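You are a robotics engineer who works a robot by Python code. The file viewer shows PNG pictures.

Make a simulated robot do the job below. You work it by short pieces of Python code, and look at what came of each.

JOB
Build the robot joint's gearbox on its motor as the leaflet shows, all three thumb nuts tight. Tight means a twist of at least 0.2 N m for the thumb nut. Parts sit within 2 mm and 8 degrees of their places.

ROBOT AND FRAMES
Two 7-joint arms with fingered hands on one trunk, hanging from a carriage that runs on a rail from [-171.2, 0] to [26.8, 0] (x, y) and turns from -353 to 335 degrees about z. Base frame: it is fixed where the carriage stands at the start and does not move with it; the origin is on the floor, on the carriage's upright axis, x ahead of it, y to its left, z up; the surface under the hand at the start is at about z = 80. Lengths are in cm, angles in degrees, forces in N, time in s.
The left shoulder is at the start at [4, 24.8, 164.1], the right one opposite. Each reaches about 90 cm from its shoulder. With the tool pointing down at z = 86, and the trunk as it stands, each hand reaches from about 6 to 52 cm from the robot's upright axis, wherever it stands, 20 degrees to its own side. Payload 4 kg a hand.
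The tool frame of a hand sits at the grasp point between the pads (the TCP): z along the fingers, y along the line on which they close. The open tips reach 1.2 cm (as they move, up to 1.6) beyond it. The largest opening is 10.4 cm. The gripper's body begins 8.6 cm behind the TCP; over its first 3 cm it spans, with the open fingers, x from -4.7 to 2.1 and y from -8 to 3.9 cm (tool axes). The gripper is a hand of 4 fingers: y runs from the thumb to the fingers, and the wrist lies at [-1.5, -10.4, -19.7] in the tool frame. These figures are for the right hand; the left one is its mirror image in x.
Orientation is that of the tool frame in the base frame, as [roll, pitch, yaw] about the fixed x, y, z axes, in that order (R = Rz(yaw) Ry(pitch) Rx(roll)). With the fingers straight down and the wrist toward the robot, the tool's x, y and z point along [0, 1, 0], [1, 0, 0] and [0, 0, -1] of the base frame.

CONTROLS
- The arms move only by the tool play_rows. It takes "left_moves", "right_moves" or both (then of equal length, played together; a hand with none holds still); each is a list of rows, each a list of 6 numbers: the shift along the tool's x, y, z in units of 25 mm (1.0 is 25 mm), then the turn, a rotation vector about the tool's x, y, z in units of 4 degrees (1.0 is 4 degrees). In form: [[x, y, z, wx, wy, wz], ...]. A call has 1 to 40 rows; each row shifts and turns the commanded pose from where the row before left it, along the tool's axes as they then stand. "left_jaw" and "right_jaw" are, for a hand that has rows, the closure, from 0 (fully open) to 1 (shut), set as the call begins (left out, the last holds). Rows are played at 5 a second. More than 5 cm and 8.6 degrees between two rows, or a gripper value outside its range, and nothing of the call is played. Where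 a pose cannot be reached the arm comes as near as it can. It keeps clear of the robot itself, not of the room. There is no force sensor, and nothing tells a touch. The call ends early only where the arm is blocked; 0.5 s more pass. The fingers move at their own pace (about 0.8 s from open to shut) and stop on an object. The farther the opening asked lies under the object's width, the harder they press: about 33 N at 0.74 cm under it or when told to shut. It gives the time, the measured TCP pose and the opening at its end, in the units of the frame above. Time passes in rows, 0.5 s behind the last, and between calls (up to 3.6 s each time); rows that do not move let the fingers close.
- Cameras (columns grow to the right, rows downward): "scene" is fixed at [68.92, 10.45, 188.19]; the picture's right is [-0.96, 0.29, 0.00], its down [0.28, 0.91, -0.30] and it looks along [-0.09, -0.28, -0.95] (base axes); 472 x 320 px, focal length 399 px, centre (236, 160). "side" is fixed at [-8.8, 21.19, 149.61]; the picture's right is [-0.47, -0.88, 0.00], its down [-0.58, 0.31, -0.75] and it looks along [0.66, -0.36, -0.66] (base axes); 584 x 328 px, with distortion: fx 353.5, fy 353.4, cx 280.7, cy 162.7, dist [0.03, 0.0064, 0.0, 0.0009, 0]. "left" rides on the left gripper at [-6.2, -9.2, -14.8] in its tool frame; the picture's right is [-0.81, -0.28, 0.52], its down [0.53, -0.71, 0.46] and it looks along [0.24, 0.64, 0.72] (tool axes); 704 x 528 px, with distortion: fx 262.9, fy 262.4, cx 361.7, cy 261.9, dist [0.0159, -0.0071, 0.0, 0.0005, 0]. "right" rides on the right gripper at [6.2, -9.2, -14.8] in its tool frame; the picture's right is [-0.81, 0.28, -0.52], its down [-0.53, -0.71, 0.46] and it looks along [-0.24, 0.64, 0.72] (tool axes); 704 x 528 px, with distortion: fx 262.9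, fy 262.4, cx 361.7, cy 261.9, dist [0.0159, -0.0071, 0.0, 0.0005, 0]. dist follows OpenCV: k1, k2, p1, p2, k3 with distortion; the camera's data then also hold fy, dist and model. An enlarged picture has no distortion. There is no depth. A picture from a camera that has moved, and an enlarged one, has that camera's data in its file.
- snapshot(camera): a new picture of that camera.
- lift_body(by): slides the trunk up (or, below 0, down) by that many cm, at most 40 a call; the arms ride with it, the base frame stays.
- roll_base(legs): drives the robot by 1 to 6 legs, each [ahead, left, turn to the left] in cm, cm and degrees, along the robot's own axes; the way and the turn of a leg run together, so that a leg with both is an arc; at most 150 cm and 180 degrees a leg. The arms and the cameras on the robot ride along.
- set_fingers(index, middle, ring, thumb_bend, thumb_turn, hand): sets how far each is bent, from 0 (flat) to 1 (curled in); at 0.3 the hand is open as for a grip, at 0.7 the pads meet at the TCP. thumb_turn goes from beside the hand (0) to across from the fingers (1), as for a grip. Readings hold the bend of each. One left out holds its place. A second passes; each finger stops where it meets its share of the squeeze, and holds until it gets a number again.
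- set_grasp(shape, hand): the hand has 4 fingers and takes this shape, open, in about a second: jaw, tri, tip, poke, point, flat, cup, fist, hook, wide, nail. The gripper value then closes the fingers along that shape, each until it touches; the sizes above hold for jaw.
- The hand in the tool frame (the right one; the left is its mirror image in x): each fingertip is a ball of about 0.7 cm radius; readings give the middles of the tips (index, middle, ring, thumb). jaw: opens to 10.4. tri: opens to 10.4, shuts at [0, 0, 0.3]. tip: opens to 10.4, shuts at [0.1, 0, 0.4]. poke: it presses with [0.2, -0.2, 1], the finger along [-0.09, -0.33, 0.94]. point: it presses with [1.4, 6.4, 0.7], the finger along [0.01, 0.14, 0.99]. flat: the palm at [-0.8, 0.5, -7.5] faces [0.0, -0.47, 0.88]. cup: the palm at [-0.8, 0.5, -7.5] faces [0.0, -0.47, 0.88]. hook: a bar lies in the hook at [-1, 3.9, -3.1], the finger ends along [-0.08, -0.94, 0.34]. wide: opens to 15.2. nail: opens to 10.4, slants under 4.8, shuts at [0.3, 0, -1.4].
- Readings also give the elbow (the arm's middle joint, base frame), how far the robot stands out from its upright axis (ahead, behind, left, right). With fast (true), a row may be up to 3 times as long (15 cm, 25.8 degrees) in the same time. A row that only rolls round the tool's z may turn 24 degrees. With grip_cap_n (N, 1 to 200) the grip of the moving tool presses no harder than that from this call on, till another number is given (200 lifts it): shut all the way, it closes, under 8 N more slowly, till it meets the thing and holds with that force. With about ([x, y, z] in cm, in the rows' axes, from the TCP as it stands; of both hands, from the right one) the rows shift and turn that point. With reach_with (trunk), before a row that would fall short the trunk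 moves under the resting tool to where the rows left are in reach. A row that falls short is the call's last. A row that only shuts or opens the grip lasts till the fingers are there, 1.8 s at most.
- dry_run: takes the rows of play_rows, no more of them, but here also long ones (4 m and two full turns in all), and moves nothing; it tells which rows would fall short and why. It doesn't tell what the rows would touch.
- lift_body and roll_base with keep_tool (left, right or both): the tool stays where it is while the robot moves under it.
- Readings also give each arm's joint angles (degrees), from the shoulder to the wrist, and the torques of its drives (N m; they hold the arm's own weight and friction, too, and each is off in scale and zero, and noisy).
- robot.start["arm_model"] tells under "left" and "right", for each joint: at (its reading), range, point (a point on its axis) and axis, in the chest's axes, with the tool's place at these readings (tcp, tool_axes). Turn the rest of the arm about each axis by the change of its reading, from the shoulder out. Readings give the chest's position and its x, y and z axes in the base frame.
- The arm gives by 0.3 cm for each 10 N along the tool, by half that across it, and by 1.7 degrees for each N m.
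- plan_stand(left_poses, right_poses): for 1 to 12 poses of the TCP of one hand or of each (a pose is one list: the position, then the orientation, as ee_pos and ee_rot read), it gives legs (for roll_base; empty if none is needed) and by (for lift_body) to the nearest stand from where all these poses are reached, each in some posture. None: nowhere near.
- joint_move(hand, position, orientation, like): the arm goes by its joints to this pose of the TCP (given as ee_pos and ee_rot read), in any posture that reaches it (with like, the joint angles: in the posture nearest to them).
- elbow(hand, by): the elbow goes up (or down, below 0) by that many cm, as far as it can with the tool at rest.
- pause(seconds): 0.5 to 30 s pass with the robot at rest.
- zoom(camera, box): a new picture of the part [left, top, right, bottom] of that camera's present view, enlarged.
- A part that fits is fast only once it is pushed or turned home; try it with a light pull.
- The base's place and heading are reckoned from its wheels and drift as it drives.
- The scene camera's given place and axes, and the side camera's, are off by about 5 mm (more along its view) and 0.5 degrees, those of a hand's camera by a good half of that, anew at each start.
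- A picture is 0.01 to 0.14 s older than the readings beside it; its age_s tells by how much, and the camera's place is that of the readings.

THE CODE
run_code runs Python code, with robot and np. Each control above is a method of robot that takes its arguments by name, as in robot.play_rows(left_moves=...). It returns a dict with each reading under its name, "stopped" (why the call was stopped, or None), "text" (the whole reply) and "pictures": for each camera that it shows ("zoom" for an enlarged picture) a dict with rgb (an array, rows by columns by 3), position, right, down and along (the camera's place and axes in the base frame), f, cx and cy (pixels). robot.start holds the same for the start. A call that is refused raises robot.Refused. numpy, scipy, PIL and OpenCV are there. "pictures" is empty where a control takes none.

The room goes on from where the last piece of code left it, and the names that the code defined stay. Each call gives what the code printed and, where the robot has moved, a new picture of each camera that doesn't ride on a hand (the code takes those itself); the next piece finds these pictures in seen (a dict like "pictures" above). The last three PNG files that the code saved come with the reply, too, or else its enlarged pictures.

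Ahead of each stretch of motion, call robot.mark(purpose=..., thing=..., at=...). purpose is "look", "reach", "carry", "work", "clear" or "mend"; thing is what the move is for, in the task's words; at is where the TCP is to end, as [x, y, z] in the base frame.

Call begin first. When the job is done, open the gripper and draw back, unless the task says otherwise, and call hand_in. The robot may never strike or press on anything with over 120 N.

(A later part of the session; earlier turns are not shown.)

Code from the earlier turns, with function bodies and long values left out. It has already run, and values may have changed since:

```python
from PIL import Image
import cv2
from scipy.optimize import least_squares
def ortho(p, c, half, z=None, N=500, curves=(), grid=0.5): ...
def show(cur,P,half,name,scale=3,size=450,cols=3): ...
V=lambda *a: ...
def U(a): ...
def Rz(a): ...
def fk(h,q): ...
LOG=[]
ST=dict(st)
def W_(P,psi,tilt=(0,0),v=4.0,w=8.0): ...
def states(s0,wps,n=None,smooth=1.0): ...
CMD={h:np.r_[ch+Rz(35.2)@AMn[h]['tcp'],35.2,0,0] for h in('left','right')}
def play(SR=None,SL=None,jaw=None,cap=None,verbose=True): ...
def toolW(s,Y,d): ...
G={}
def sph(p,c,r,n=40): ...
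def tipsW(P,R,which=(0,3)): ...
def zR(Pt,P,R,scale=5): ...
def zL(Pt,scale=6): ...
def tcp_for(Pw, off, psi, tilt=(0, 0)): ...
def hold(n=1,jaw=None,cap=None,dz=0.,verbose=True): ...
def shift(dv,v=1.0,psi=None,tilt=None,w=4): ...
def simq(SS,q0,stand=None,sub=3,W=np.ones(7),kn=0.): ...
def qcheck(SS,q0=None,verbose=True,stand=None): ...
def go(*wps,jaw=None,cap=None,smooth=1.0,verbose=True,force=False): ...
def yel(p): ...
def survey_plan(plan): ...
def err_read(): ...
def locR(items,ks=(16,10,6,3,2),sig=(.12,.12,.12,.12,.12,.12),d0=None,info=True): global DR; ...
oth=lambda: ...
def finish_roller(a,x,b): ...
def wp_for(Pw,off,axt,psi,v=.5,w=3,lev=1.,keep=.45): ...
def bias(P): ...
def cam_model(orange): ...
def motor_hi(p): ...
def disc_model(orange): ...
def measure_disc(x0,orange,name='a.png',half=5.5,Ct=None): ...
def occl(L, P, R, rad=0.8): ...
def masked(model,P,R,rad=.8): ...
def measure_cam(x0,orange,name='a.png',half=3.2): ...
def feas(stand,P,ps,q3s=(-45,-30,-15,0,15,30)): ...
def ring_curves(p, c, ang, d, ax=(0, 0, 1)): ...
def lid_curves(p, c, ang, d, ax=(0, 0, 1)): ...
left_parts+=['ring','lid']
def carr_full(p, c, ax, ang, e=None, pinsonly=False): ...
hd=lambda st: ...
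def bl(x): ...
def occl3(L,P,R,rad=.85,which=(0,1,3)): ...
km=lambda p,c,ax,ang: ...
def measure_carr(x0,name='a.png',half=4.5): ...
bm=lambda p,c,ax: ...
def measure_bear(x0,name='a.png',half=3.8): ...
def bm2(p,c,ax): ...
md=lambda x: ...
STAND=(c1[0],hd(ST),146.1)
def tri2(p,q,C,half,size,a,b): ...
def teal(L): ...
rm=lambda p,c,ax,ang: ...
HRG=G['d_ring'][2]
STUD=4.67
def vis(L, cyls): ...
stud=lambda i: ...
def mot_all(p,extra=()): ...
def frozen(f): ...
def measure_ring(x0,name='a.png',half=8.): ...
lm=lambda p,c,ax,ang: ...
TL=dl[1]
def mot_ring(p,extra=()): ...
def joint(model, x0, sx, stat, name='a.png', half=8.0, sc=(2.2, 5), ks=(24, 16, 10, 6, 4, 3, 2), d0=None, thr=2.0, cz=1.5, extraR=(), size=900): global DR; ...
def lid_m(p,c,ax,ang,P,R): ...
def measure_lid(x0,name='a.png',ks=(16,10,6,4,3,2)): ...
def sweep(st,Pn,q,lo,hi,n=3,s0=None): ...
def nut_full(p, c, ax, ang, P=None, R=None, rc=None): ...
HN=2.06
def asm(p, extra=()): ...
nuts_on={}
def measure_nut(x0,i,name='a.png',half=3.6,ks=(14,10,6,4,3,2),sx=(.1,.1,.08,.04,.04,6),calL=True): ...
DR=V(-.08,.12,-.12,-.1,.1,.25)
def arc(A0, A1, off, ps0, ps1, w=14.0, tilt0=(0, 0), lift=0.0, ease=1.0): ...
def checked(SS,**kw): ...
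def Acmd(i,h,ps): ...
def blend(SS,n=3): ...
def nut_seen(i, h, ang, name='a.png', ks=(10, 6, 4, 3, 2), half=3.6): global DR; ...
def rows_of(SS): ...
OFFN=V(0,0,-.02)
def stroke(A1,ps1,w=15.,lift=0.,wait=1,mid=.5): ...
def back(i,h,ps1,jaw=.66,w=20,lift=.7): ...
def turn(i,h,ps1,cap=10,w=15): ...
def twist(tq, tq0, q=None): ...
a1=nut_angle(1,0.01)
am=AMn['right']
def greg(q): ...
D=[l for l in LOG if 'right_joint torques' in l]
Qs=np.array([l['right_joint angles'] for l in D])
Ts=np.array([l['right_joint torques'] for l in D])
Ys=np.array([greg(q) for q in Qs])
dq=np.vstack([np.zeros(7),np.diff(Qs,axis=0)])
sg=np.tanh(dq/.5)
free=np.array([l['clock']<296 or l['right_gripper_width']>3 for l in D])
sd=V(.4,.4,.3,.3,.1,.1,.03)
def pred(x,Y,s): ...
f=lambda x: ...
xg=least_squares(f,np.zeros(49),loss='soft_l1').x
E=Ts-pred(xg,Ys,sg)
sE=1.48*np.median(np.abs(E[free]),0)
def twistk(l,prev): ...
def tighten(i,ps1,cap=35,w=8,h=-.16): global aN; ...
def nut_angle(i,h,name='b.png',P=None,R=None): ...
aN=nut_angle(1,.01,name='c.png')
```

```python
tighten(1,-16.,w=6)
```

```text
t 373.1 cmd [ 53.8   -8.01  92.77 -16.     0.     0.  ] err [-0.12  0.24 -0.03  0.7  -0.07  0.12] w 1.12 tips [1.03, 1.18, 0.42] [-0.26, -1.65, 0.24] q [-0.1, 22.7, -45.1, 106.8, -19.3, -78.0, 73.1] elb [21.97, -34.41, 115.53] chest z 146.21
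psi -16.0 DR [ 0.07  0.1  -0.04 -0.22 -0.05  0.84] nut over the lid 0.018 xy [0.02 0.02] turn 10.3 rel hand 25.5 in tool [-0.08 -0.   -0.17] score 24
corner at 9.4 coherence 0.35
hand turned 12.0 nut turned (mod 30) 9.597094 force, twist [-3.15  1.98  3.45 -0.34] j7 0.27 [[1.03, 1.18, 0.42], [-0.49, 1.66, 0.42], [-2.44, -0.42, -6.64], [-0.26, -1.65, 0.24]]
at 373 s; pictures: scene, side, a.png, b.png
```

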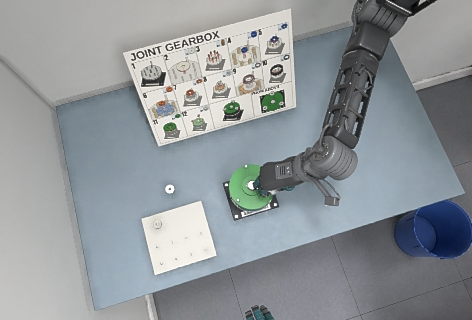

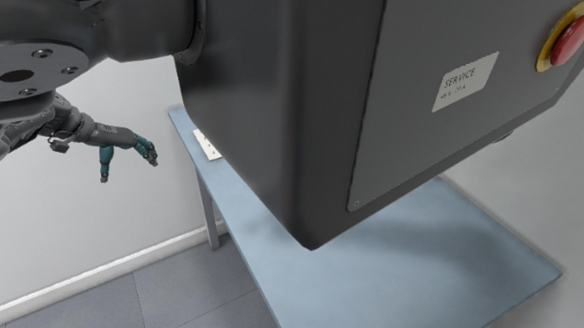

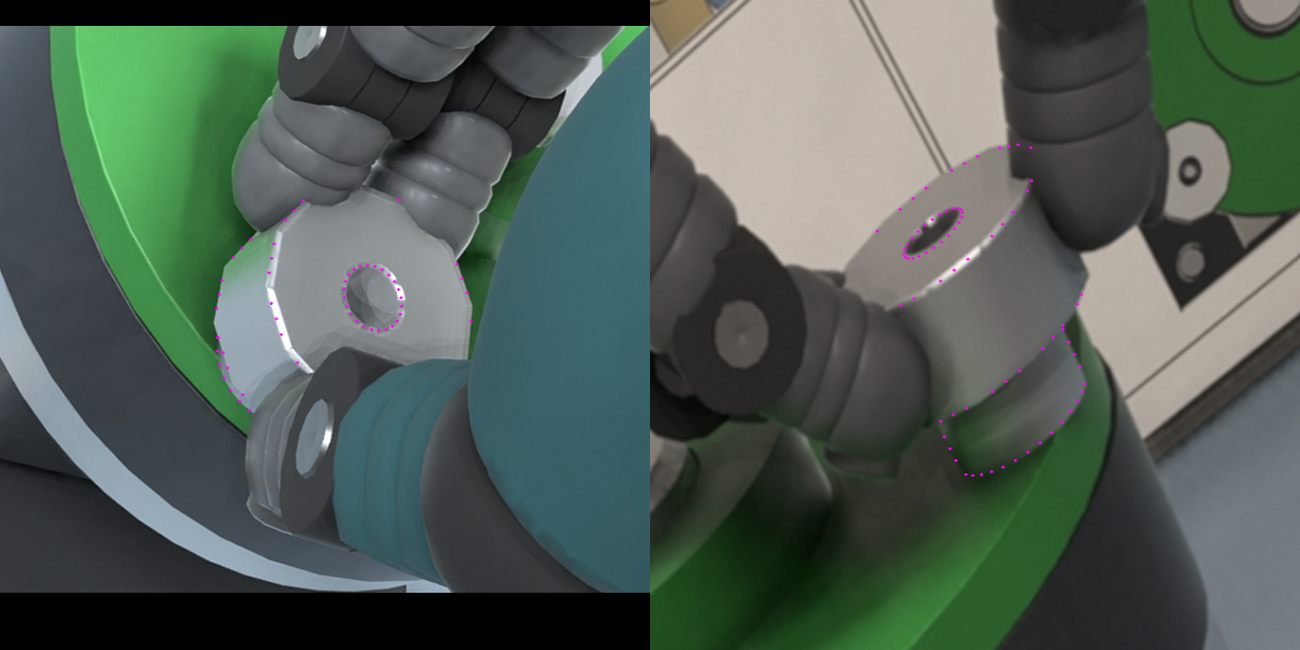

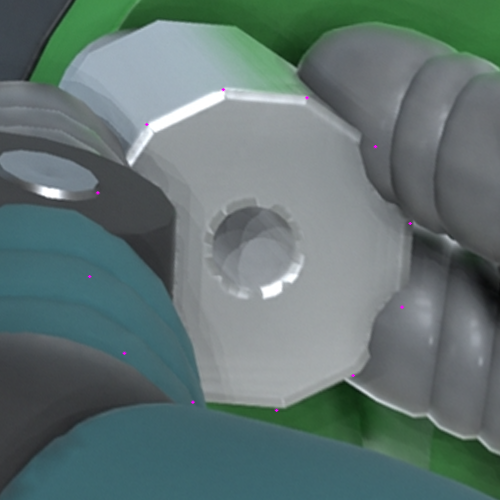

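```python
tighten(1,-23.,w=6)
```

```text
t 374.2 cmd [ 53.8   -8.01  92.77 -23.     0.     0.  ] err [ 0.57 -0.26  0.01  0.3  -0.47 -0.35] w 0.89 tips [0.92, 0.96, 0.27] [1.72, 1.02, -0.89] q [0.4, 20.1, -44.6, 104.8, -22.1, -82.2, 78.0] elb [22.17, -32.98, 115.01] chest z 146.15
psi -23.0 DR [ 0.72 -0.42  0.08 -0.69 -0.84  0.41] nut over the lid -0.03 xy [0.01 0.  ] turn -3.1 rel hand 19.5 in tool [ 0.14 -0.79 -0.03] score 31
corner at 26.4 coherence 0.37
hand turned 7.0 nut turned (mod 30) 13.056772 force, twist [-14.23   8.2    7.06  -0.02] j7 -0.08 [[0.92, 0.96, 0.27], [-0.59, 0.98, 0.14], [-2.44, -0.42, -6.64], [1.72, 1.02, -0.89]]
at 374 s; pictures: scene, side, a.png, b.png
```

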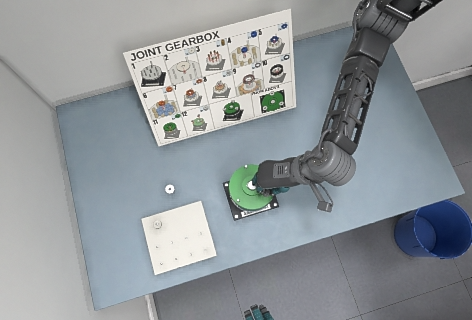

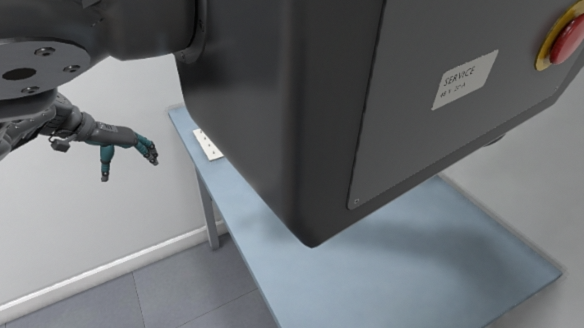

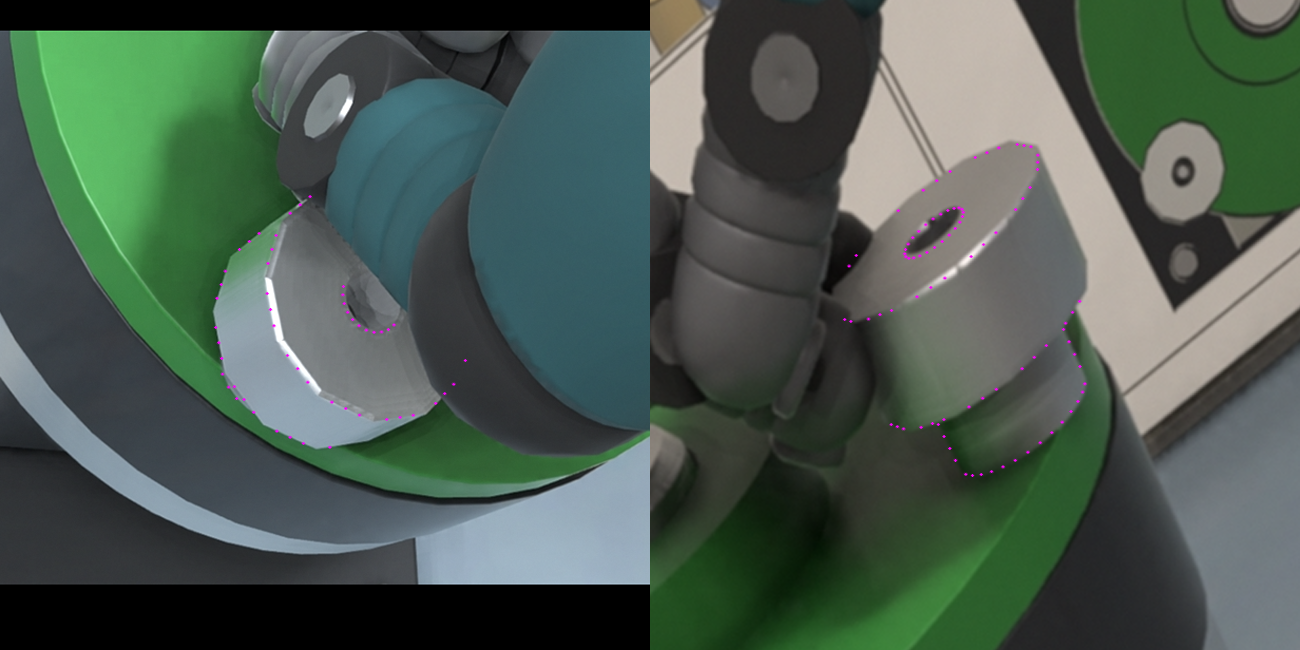

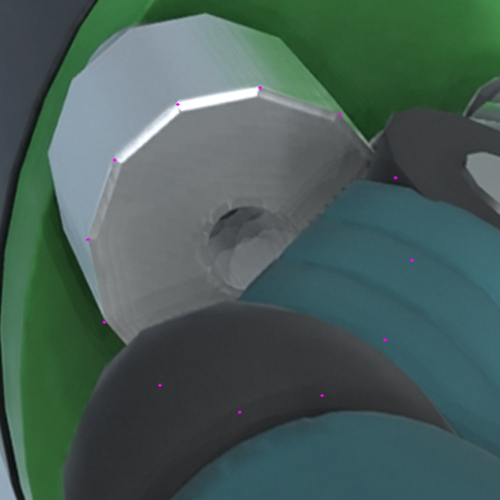

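```python
robot.mark(purpose='mend',thing='thumb nut',at=[53.8,-8.0,92.7])
go(shift([0,0,1.9],v=.9),smooth=.5,cap=2,jaw=1.0)
s=CMD['right']; A1=Acmd(1,-.22,30.)
checked(states(s,[W_(V(A1[0],A1[1],s[2]),22,w=8),W_(A1,30,v=.8,w=8)],smooth=.6),jaw=.66,cap=25)
h2,_,o=nut_seen(1,0.01,None); aN=nut_angle(1,0.01)
```

```text
t 376.4 cmd [ 53.8   -8.01  94.67 -23.     0.     0.  ] err [ 0.03  0.04 -0.09  0.6  -0.28  0.11] w 0.0 tips [0.96, 0.27, 0.46] [0.06, -0.69, 0.32] q [0.2, 20.2, -44.2, 108.2, -21.4, -85.0, 76.4] elb [22.37, -33.05, 114.73] chest z 146.23
t 378.7 cmd [53.84 -8.03 92.72 30.    0.    0.  ] err [ 0.03  0.14  0.01  0.4  -0.32  0.16] w 3.34 tips [0.78, 2.53, 0.42] [-0.06, -2.51, 0.29] q [8.7, 41.1, -52.8, 109.2, 9.1, -50.0, 38.4] elb [27.23, -43.03, 120.69] chest z 146.24
psi 30.0 DR [ 0.07  0.13  0.03 -0.47 -0.23  0.01] nut over the lid 0.015 xy [ 0.01 -0.01] turn 26.7 rel hand 26.7 in tool [-0.07 -0.11 -0.15] score 40
corner at 26.5 coherence 0.53
at 379 s; pictures: scene, side, a.png, b.png
```

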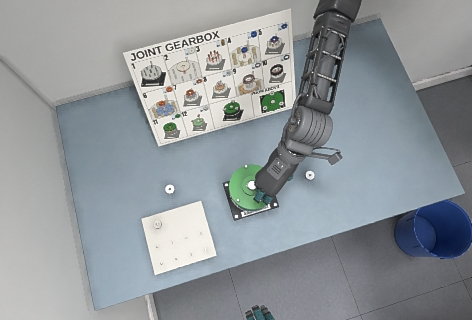

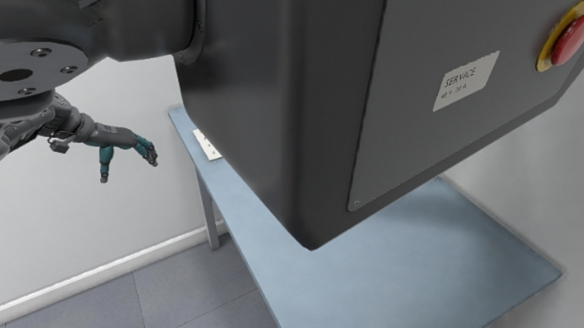

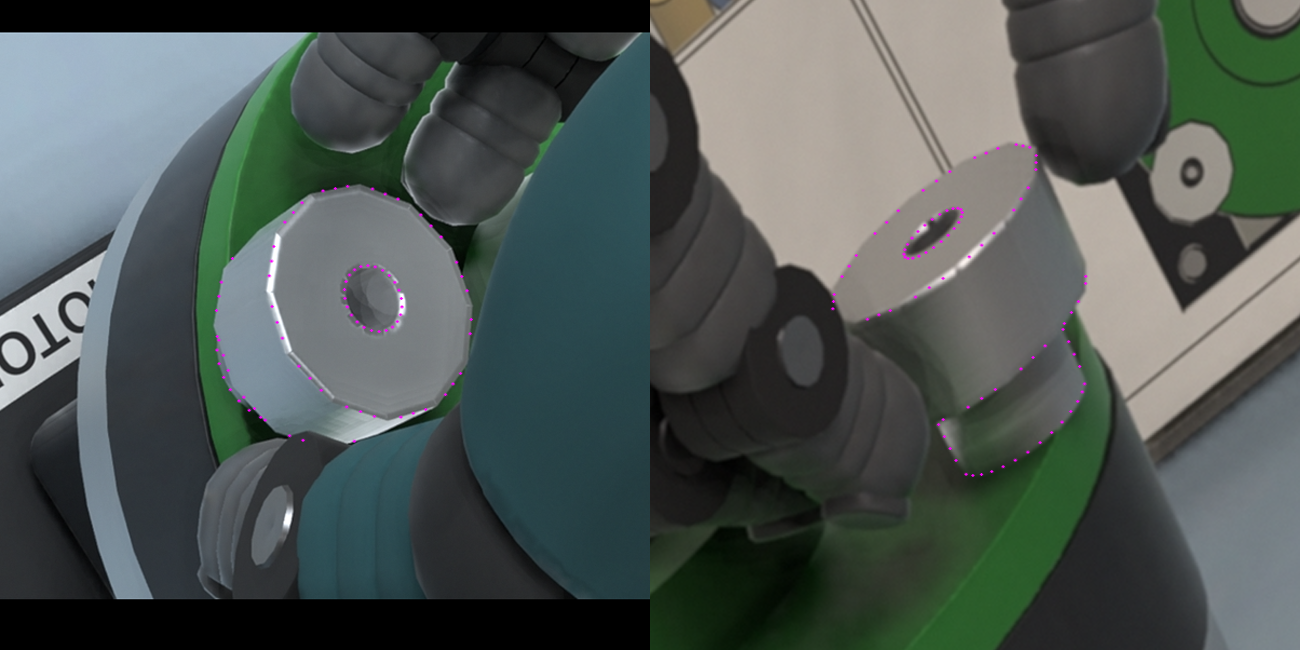

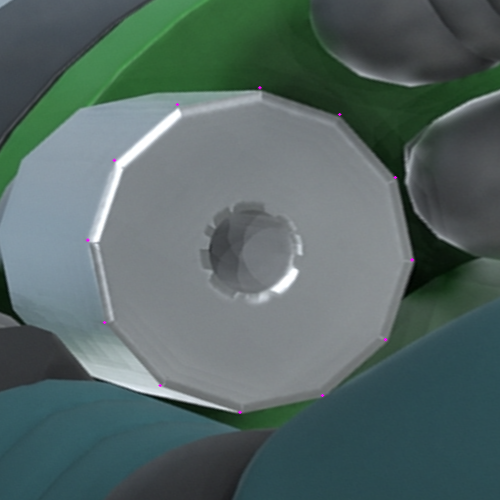

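```python
robot.mark(purpose='work',thing='thumb nut',at=[53.8,-8.0,92.6])
go(shift([0,0,-.15],v=.2),smooth=.1)
hold(1,jaw=1.0,cap=24)
tighten(1,12.,cap=24,w=6,h=-.36)
```

```text
t 379.1 cmd [53.84 -8.03 92.57 30.    0.    0.  ] err [-0.03  0.17  0.05  0.3  -0.42  0.33] w 3.34 tips [0.78, 2.53, 0.42] [-0.06, -2.51, 0.29] q [8.5, 41.0, -52.8, 108.9, 8.9, -49.8, 38.5] elb [26.42, -43.11, 120.32] chest z 146.24
t 380.2 cmd [53.84 -8.03 92.57 30.    0.    0.  ] err [ 0.01  0.22  0.08  0.4  -0.29  0.29] w 1.87 tips [0.94, 1.58, 0.38] [-0.05, -1.92, 0.27] q [8.5, 41.0, -52.8, 109.0, 8.9, -49.8, 38.5] elb [26.42, -43.11, 120.32] chest z 146.24
t 381.5 cmd [53.83 -8.03 92.56 12.    0.    0.  ] err [-0.18  0.37 -0.09  0.5   0.25  0.26] w 1.57 tips [0.82, 1.46, 0.3] [-0.39, -1.53, 0.22] q [2.4, 33.9, -47.7, 109.4, -4.5, -60.2, 53.2] elb [23.9, -40.24, 118.46] chest z 146.24
psi 12.0 DR [-0.12  0.27 -0.05  0.02 -0.13  0.57] nut over the lid 0.007 xy [0.02 0.01] turn -1.9 rel hand 15.6 in tool [-0.27  0.09 -0.38] score 30
corner at 26.4 coherence 0.47
hand turned 18.0 nut turned (mod 30) 0.09798813 force, twist [ 2.76 -2.82  1.4  -0.19] j7 0.04 [[0.82, 1.46, 0.3], [-1.0, 1.6, 0.4], [-2.48, -0.51, -6.54], [-0.39, -1.53, 0.22]]
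at 382 s; pictures: scene, side, a.png, b.png
```

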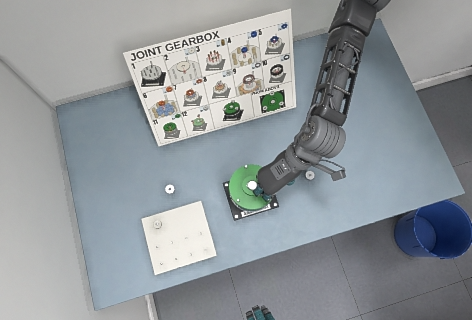

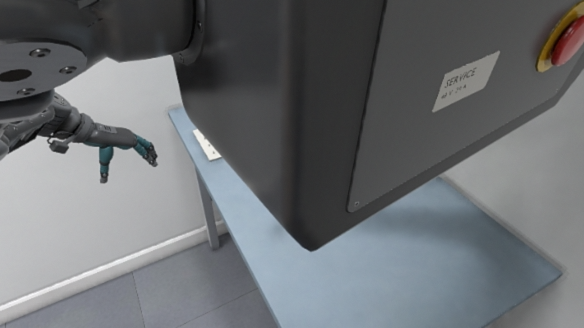

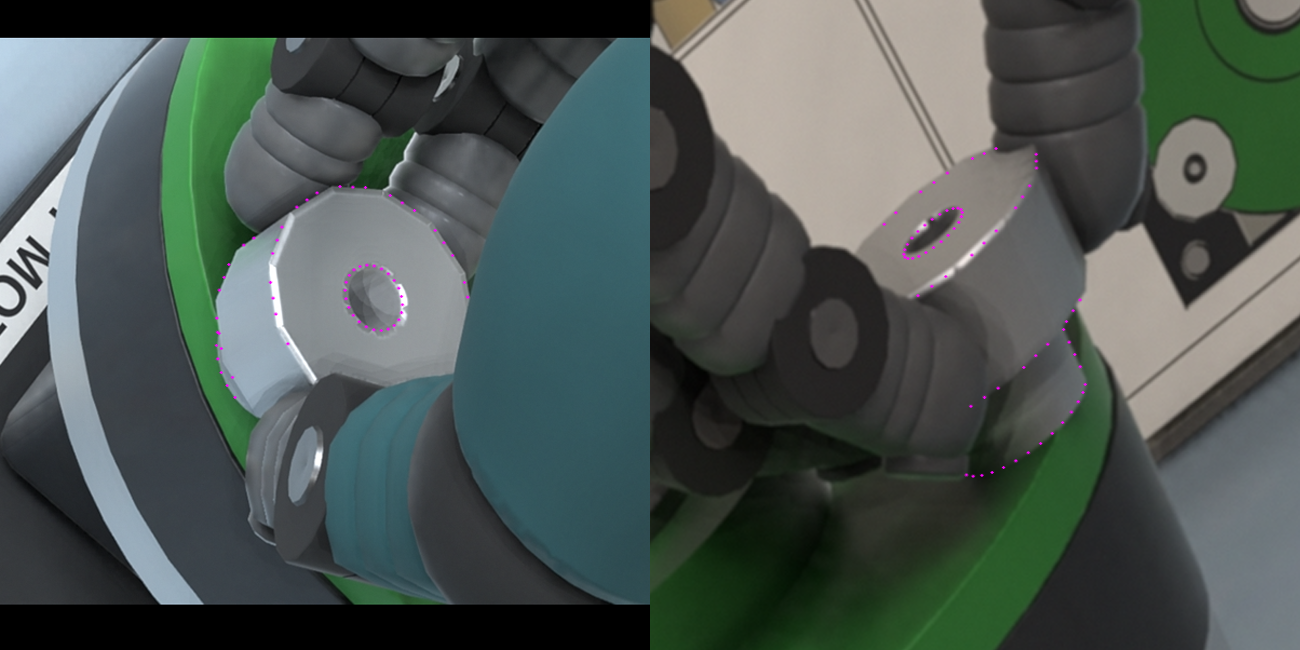

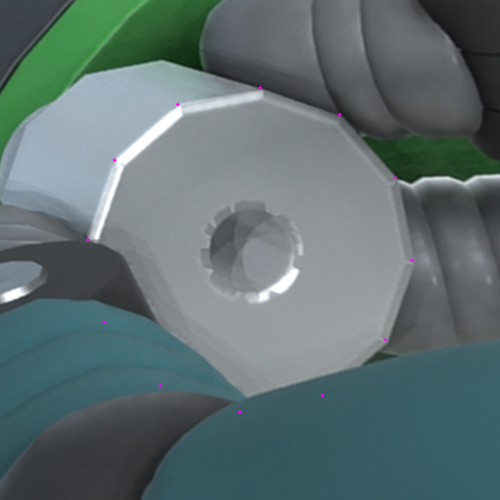

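```python
tighten(1,0.,cap=24,w=6,h=-.36)
```

```text
t 383.2 cmd [53.82 -8.02 92.57  0.    0.    0.  ] err [-0.12  0.01 -0.02  0.8   0.1   0.3 ] w 1.48 tips [0.84, 1.53, 0.42] [-0.41, -1.57, 0.34] q [0.6, 29.3, -46.0, 108.8, -11.6, -67.4, 61.9] elb [22.64, -37.88, 116.94] chest z 146.19
psi 0.0 DR [ 0.09 -0.01 -0.08 -0.09  0.    0.84] nut over the lid 0.019 xy [0.02 0.01] turn -4.6 rel hand 24.5 in tool [ 0.03 -0.05 -0.42] score 36
corner at 25.0 coherence 0.35
hand turned 12.0 nut turned (mod 30) 1.3912449 force, twist [ 1.72  1.99  1.16 -0.26] j7 0.27 [[0.84, 1.53, 0.42], [-1.0, 1.56, 0.33], [-2.48, -0.51, -6.54], [-0.41, -1.57, 0.34]]
at 383 s; pictures: scene, side, a.png, b.png
```

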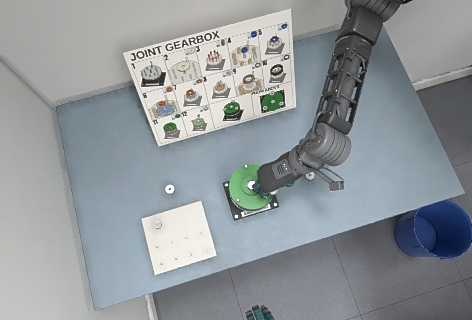

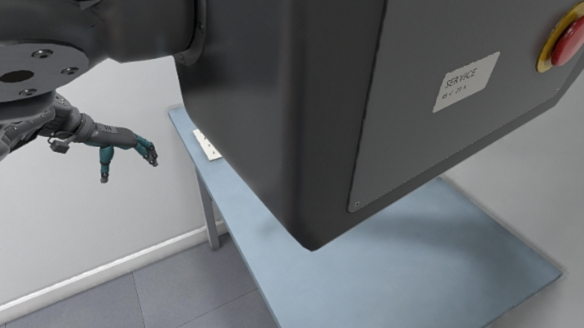

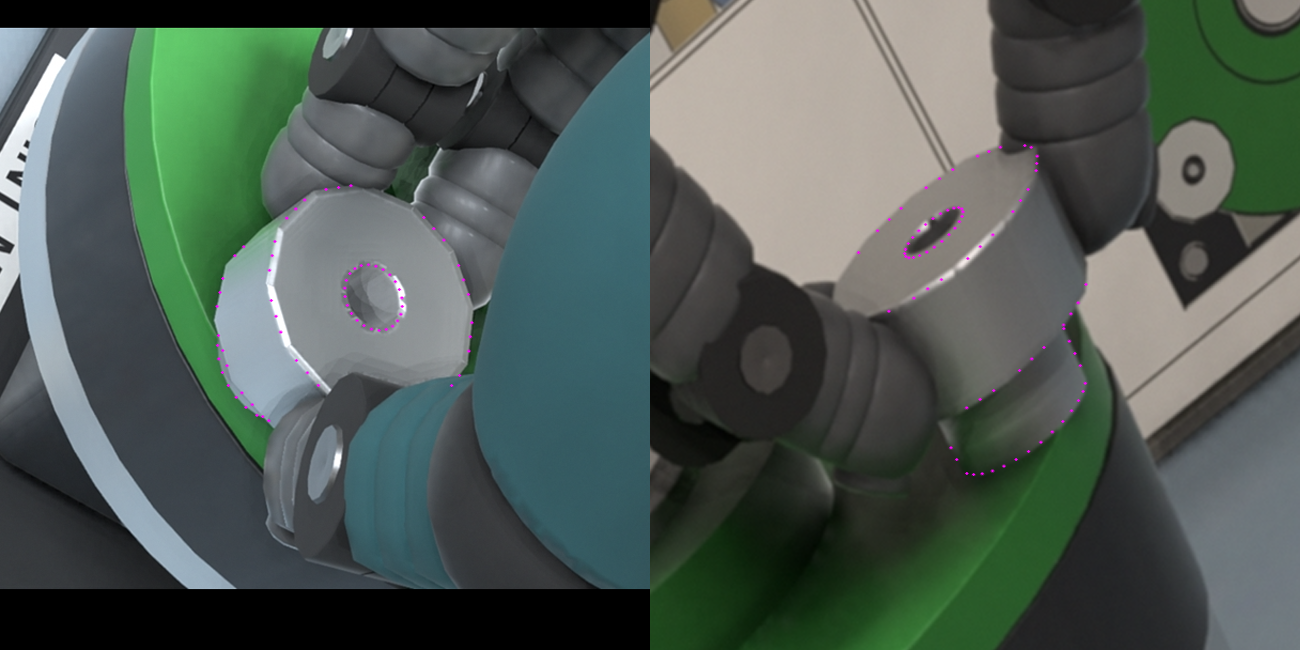

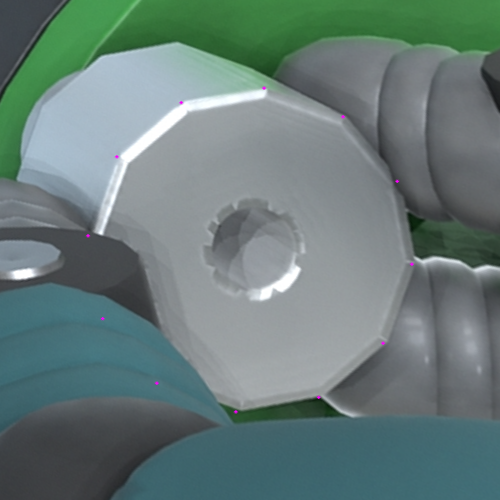

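```python
nuts_on[1]=HN; tightlog={1:aN}
n2=G['n2'][:3]; Pg=tcp_for(n2,(-.05,-.08,-.12),15.)
s=CMD['right']; L=[W_(s[:3]+[0,0,2.2],s[3],v=1.5),W_(V(47,-9.7,94.5),8,v=3.5),W_(Pg+[.5,0,4.5],15,v=3.5),W_(Pg+[0,0,1.8],15,v=2.)]
SS=states(s,L); q,_=qcheck(SS)
s2=np.r_[Pg,15,0,0]; St=stud(2)+[0,0,6.]
SS=states(s2,[W_(Pg+[.5,-.2,4],15),W_(V(48.5,-13.5,95),15),W_(V(St[0],St[1],95.3),15),W_(St,15)]); q,_=qcheck(SS,q)
sweep(STAND,St,q,-45,190,n=6,s0=SS[-1])
print('n1 reach'); 
for ps in(-20,0,20):
    SS=states(np.r_[St,0,0,0],[W_(St+[0,0,2],0),W_(V(69,-17,95),ps),W_(G['n1'][:3]+[0,0,4],ps),W_(G['n1'][:3],ps)]); Q,e=simq(SS,q,kn=.01); print(ps,np.round(Q[-1]),round(e.max(),2))
```

```text
ok  end [-13  38 -52 107 -26 -48  68] j1min -13 j2 29 40 j4 106 119 |j5| 25 j6 -69 -47 |j7| 68 elbow y -43 step 4 rows 10
ok  end [  7  47 -46 108   9 -51  49] j1min -13 j2 37 49 j4 104 121 |j5| 25 j6 -56 -46 |j7| 68 elbow y -46 step 6 rows 9
   0 190 [  55   28  -86   64   88  -96 -147] margins [70 51 61 35 63 19 25] elbow y -48 step 28 err 0.0
   0 -45 [  4  22 -38 101 -17 -91  90] margins [69 45 61 35 64 19 25] elbow y -48 step 29 err 0.0
   5 190 [  56   28  -89   64   90  -95 -146] margins [71 47 58 35 60 20 26] elbow y -48 step 30 err 0.0
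   5 -45 [  6  24 -41 101 -15 -92  93] margins [72 47 58 35 62 20 26] elbow y -48 step 30 err 0.0
n1 reach
-20 [ 39.   7. -42.  24.  -6. -34.  67.] 0.01
0 [ 38.  12. -46.  29.  16. -25.  37.] 0.01
20 [ 43.  12. -51.  19.  68. -19. -25.] 0.0
at 383 s; pictures: none, as the robot has not moved
```

```python
robot.mark(purpose='clear',thing='thumb nut',at=[53.8,-8.0,94.8])
s=CMD['right']
play(np.array([s,s,s+[0,0,.5,0,0,0],s+[0,0,1.3,0,0,0],s+[0,0,2.,0,0,0]]),jaw=0.75)
robot.mark(purpose='reach',thing='second thumb nut',at=[float(v) for v in np.round(Pg,1)])
go(*L[1:],jaw=0.64)
def nut_on_table(n):
    c=G[n][:3]; d0=err_read()+V(0,-.07,.03,0,0,0); P,R=toolW(CMD['right'],G['Y'],d0)
    P,R=locR([(c,6,lambda p:nut_full(p,c,(0,0,1),G[n][3],P,R)[:4])],sig=(.15,.15,.06,.1,.1,.1),d0=d0)
    print('nut in tool',np.round(R.T@(c-P),2),ST['right_fingertips'])
    ps=[zR(c,P,R,6),zL(c)]; tp=tipsW(P,R,(0,1,3))
    show(sum([nut_full(z,c,(0,0,1),G[n][3],P,R)+[sph(z,t,.7) for t in tp] for z in ps],[]),c,3.5,'a.png',size=600); return P,R
P,R=nut_on_table('n2')
```

```text
t 385.6 cmd [53.82 -8.02 94.57  0.    0.    0.  ] err [-0.06  0.29  0.09  0.3   0.1   0.1 ] w 2.68 tips [0.7, 1.97, 0.42] [0.04, -2.1, 0.23] q [0.7, 29.4, -45.2, 112.0, -10.9, -70.7, 61.0] elb [22.77, -38.1, 116.72] chest z 146.19
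t 387.8 cmd [ 41.02 -10.68  83.77  15.     0.     0.  ] err [-0.01 -0.26  0.07  0.1  -0.1   0.39] w 3.72 tips [0.84, 2.52, 0.44] [0.02, -2.69, 0.27] q [-13.3, 37.8, -52.0, 106.3, -25.0, -47.7, 67.7] elb [16.38, -42.78, 119.65] chest z 146.19
  n 67 of 73 med 0.56 inl 0.75 sd [0.017 0.008 0.027 0.097 0.096 0.099]
DR [-0.015 -0.105 -0.067 -0.116  0.382  0.098] from readings [-0.05 -0.28  0.12 -0.1   0.39  0.1 ]
nut in tool [ 0.05 -0.03  1.61] [[0.84, 2.52, 0.44], [-0.78, 2.62, 0.36], [-2.5, -0.7, -5.53], [0.02, -2.69, 0.27]]
at 388 s; pictures: scene, side, a.png
```

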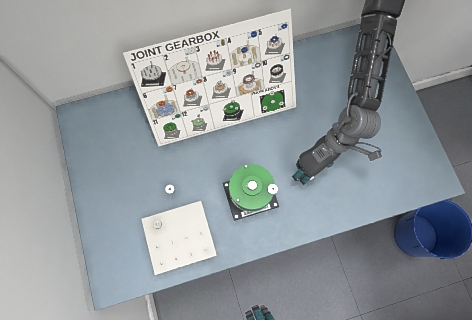

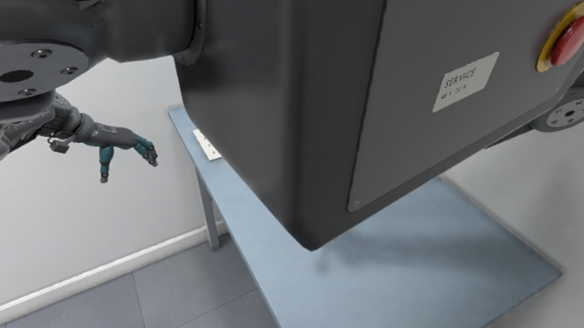

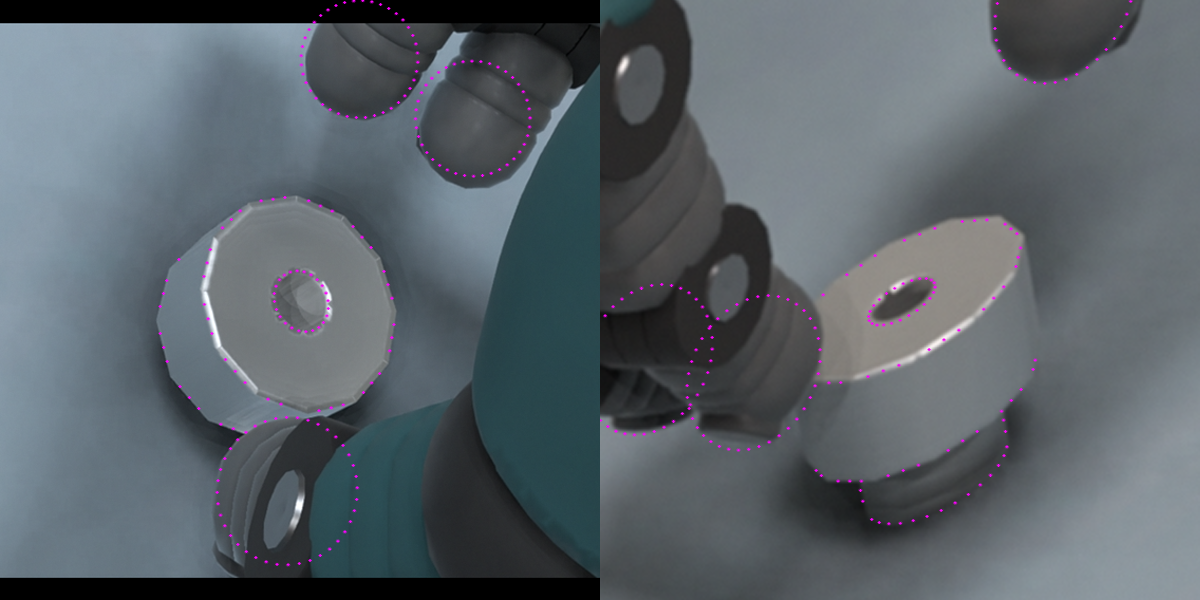

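```python
go(shift([0,.03,-1.78],v=.7),smooth=.5)
P,R=nut_on_table('n2'); x0=np.r_[R.T@(n2-P),0,0,G['n2'][3]]
hold(1,jaw=1.0,cap=6); left_parts.remove('n2')
i_s=2; psi_p=15.; DR=V(-.02,.05,-.08,-.1,.1,.2)
x0[:2]=(x0[:2]+[-.05,-.12])/2
wp=wp_for(stud(i_s)+[0,0,STUD+.35+HN],x0[:3],V(0,0,-1),psi_p,v=.8,w=4,keep=1.); t=wp[0]; s=CMD['right']
robot.mark(purpose='carry',thing='second thumb nut',at=[float(v) for v in np.round(t[:3]-[0,0,1.3],1)])
L=[W_(s[:3]+[.3,-.1,3],15,v=1.6),W_(V(48.5,-14,95),15,t[4:],v=3.5),W_(V(t[0],t[1],95.3),15,t[4:],v=3.2),wp]
qcheck(states(s,L)); go(*L)
xh,b,P,R=measure_nut(x0,i_s,ks=(22,14,10,6,4,3,2),sx=(.2,.2,.1,.04,.04,6))
```

```text
t 388.9 cmd [ 41.02 -10.65  81.99  15.     0.     0.  ] err [ 0.05  0.06  0.1   0.1  -0.1   0.39] w 3.72 tips [0.84, 2.52, 0.44] [0.02, -2.69, 0.27] q [-13.0, 36.0, -52.0, 102.6, -26.4, -45.6, 68.5] elb [16.49, -41.89, 118.85] chest z 146.19
  n 62 of 74 med 0.37 inl 0.84 sd [0.015 0.006 0.022 0.095 0.095 0.099]
DR [ 0.081 -0.022  0.018 -0.102  0.371  0.096] from readings [ 0.01  0.04  0.15 -0.1   0.39  0.1 ]
nut in tool [-0.04 -0.16 -0.08] [[0.84, 2.52, 0.44], [-0.78, 2.62, 0.36], [-2.5, -0.7, -5.53], [0.02, -2.69, 0.27]]
t 390.2 cmd [ 41.02 -10.65  81.99  15.     0.     0.  ] err [ 0.03  0.05  0.12  0.1  -0.1   0.39] w 1.8 tips [0.79, 1.46, 0.4] [-0.03, -1.8, 0.31] q [-13.0, 36.1, -52.0, 102.6, -26.4, -45.6, 68.5] elb [16.49, -41.89, 118.85] chest z 146.19
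ok  end [  7  47 -45 110  10 -52  49] j1min -13 j2 36 49 j4 102 121 |j5| 26 j6 -56 -45 |j7| 68 elbow y -47 step 5 rows 12
t 393.0 cmd [ 58.44 -15.71  94.62  15.     0.1   -0.1 ] err [-0.12  0.02  0.12  0.1  -0.2   0.49] w 1.66 tips [0.93, 1.36, 0.39] [-0.03, -1.8, 0.31] q [7.2, 46.8, -45.3, 109.8, 10.5, -52.7, 48.4] elb [26.46, -45.44, 122.75] chest z 146.27
  n 465 of 471 med 0.41 inl 0.88 sd [0.01  0.007 0.013 0.087 0.074 0.081 0.006 0.009 0.014 0.004 0.004 1.295]
DR [ 0.058  0.085  0.098 -0.026  0.276  0.238] readings [-0.12 -0.02  0.18 -0.1   0.59  0.2 ]
in tool [-0.102 -0.09  -0.025  0.012  0.017  8.384] world [ 58.442 -15.685  94.742] tilt [0.93 0.87]
collar bottom from the stud [ 0.109 -0.036] over its tip 0.473 over the lid 1.854
at 393 s; pictures: scene, side, a.png
```

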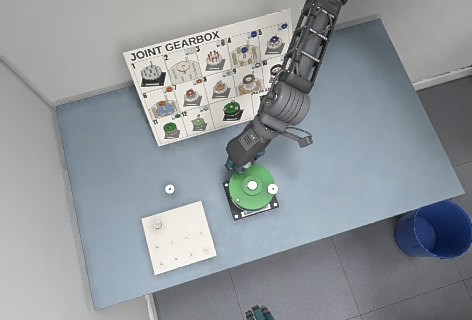

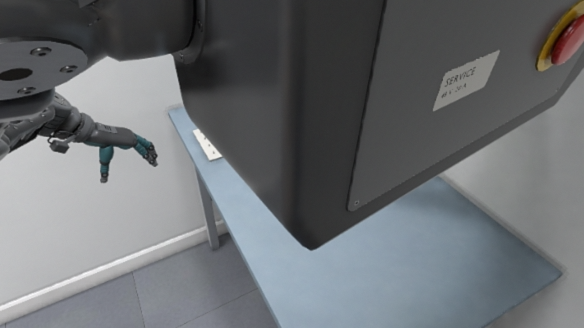

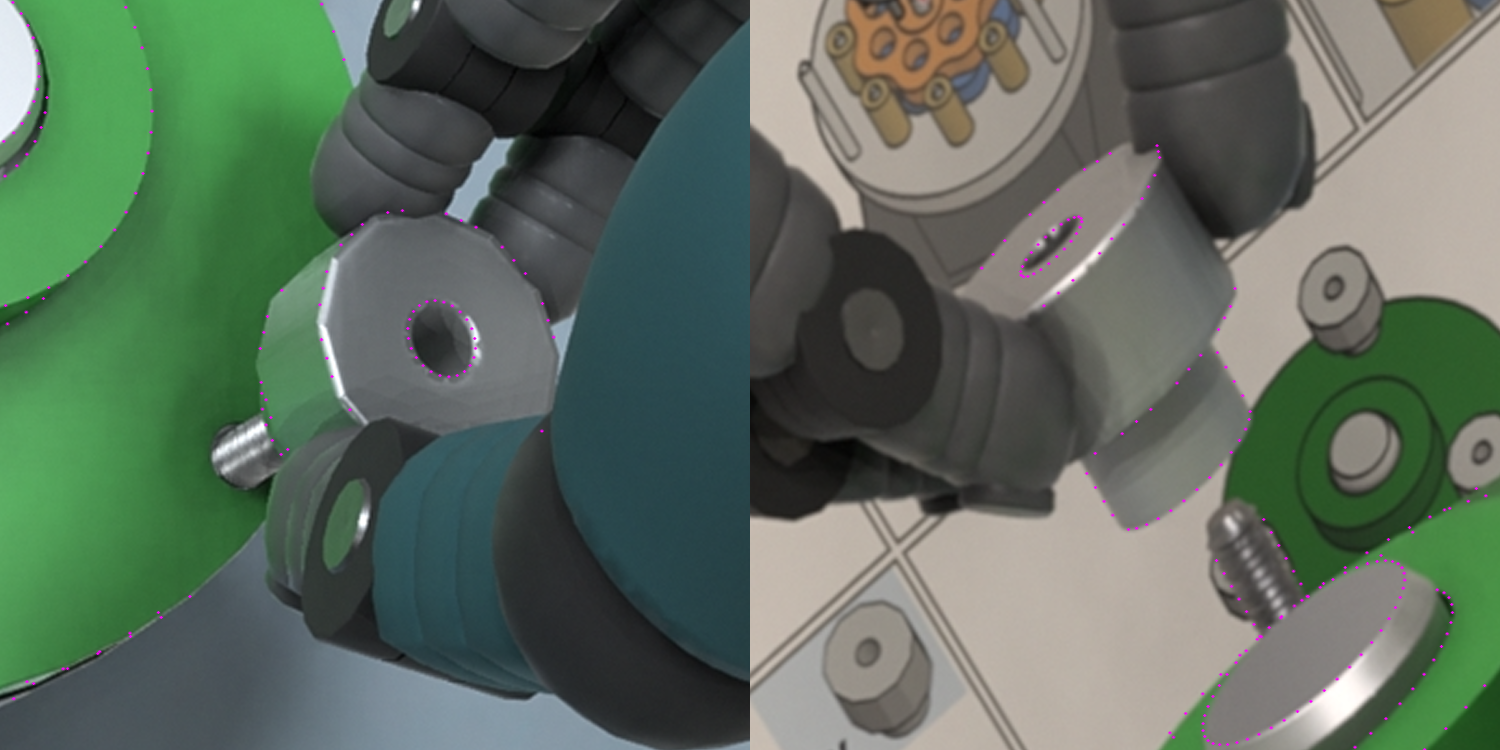

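```python
go(shift([-.6*b[0],-.6*b[1],STUD+.04-b[2]],v=.2),smooth=.3)
xh,b,P,R=measure_nut(xh,i_s)
```

```text
t 394.0 cmd [ 58.37 -15.69  94.19  15.     0.1   -0.1 ] err [-0.    0.11  0.05  0.1  -0.11  0.51] w 1.65 tips [0.93, 1.36, 0.39] [-0.03, -1.8, 0.31] q [7.1, 46.4, -45.4, 109.0, 10.1, -52.1, 48.4] elb [26.32, -45.37, 122.68] chest z 146.27
  n 462 of 470 med 0.4 inl 0.87 sd [0.01  0.006 0.013 0.086 0.074 0.079 0.006 0.009 0.013 0.004 0.004 1.251]
DR [0.089 0.087 0.043 0.07  0.26  0.209] readings [-0.    0.07  0.11 -0.01  0.61  0.2 ]
in tool [-0.108 -0.097 -0.038  0.009  0.02   8.999] world [ 58.403 -15.669  94.267] tilt [1.13 0.65]
collar bottom from the stud [ 0.064 -0.013] over its tip -0.002 over the lid 1.379
at 394 s; pictures: scene, side, a.png
```

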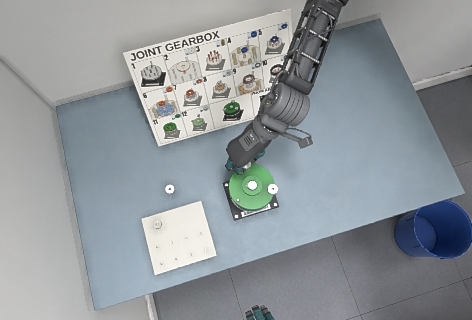

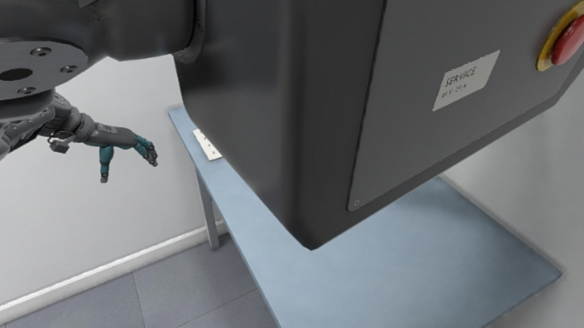

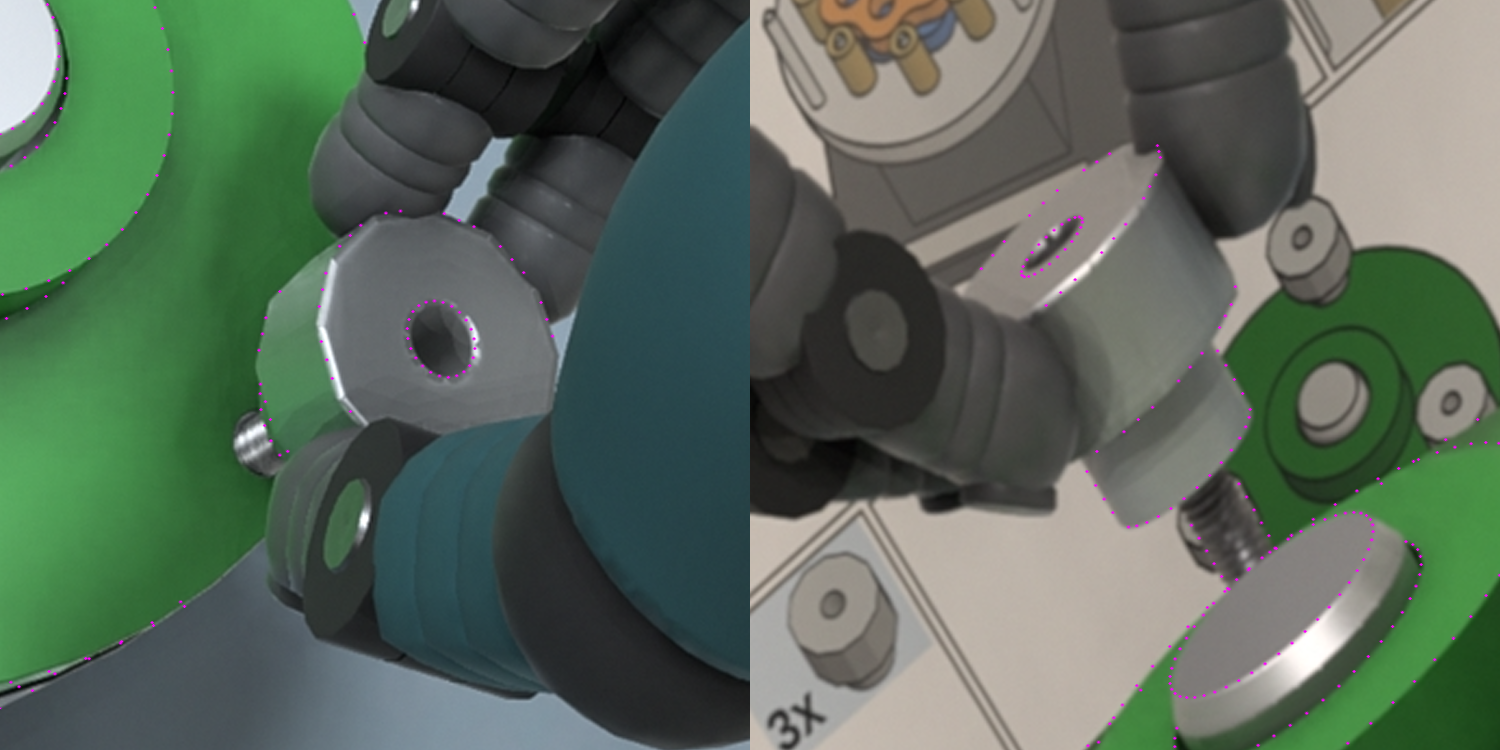

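```python
go(shift([-.05,.01,-.1],v=.15),shift([-.07,0,-1.06],v=.25),smooth=.4)
xh,b,P,R=measure_nut(xh,i_s); hN=b[2]-HRG-TL; print(np.round(twistk(ST,LOG[-2]),2))
if hN<.55 and np.linalg.norm(b[:2])<.1:
    robot.mark(purpose='work',thing='second thumb nut',at=[float(v) for v in np.round(CMD['right'][:3],1)])
    DRpsi={-45:V(.06,.03,-.04),15:DR[:3].copy(),190:V(-.1,.08,-.02)}
    A1=Acmd(2,hN-.08,-45); A1[2]=CMD['right'][2]-.03
    checked(stroke(A1,-45.,12,0,wait=0),cap=10,jaw=1.0)
    hN,angN,o=nut_seen(2,hN-.02,None,name='b.png')
```

```text
t 395.5 cmd [ 58.3  -15.69  93.13  15.     0.1   -0.1 ] err [ 0.11  0.14  0.06  0.1  -0.18  0.39] w 1.63 tips [0.93, 1.36, 0.39] [-0.03, -1.8, 0.31] q [6.7, 45.5, -45.7, 107.5, 8.9, -51.0, 48.6] elb [26.19, -45.03, 122.4] chest z 146.27
  n 457 of 468 med 0.4 inl 0.86 sd [0.01  0.005 0.012 0.084 0.074 0.08  0.006 0.009 0.013 0.004 0.005 1.27 ]
DR [0.079 0.157 0.123 0.03  0.153 0.139] readings [ 0.11  0.1   0.12 -0.08  0.49  0.2 ]
in tool [-0.146 -0.098 -0.048  0.01   0.011  9.858] world [ 58.331 -15.636  93.297] tilt [0.49 0.59]
collar bottom from the stud [0.014 0.023] over its tip -0.972 over the lid 0.41
[-0.76  1.35 -2.23 -0.08]
t 397.2 cmd [ 58.23 -15.77  93.08 -45.     0.     0.  ] err [ 0.09  0.2   0.22  0.1  -0.07 -0.07] w 1.69 tips [0.93, 1.36, 0.39] [-0.03, -1.71, 0.28] q [3.1, 20.1, -36.3, 100.6, -19.0, -90.2, 88.7] elb [23.98, -32.93, 115.21] chest z 146.24
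psi -45.0 DR [0.16 0.14 0.2  0.29 0.2  0.03] nut over the lid 0.386 xy [ 0.01 -0.02] turn 16.5 rel hand 1.5 in tool [-0.15  0.03  0.  ] score 22
at 397 s; pictures: scene, side, a.png, b.png
```

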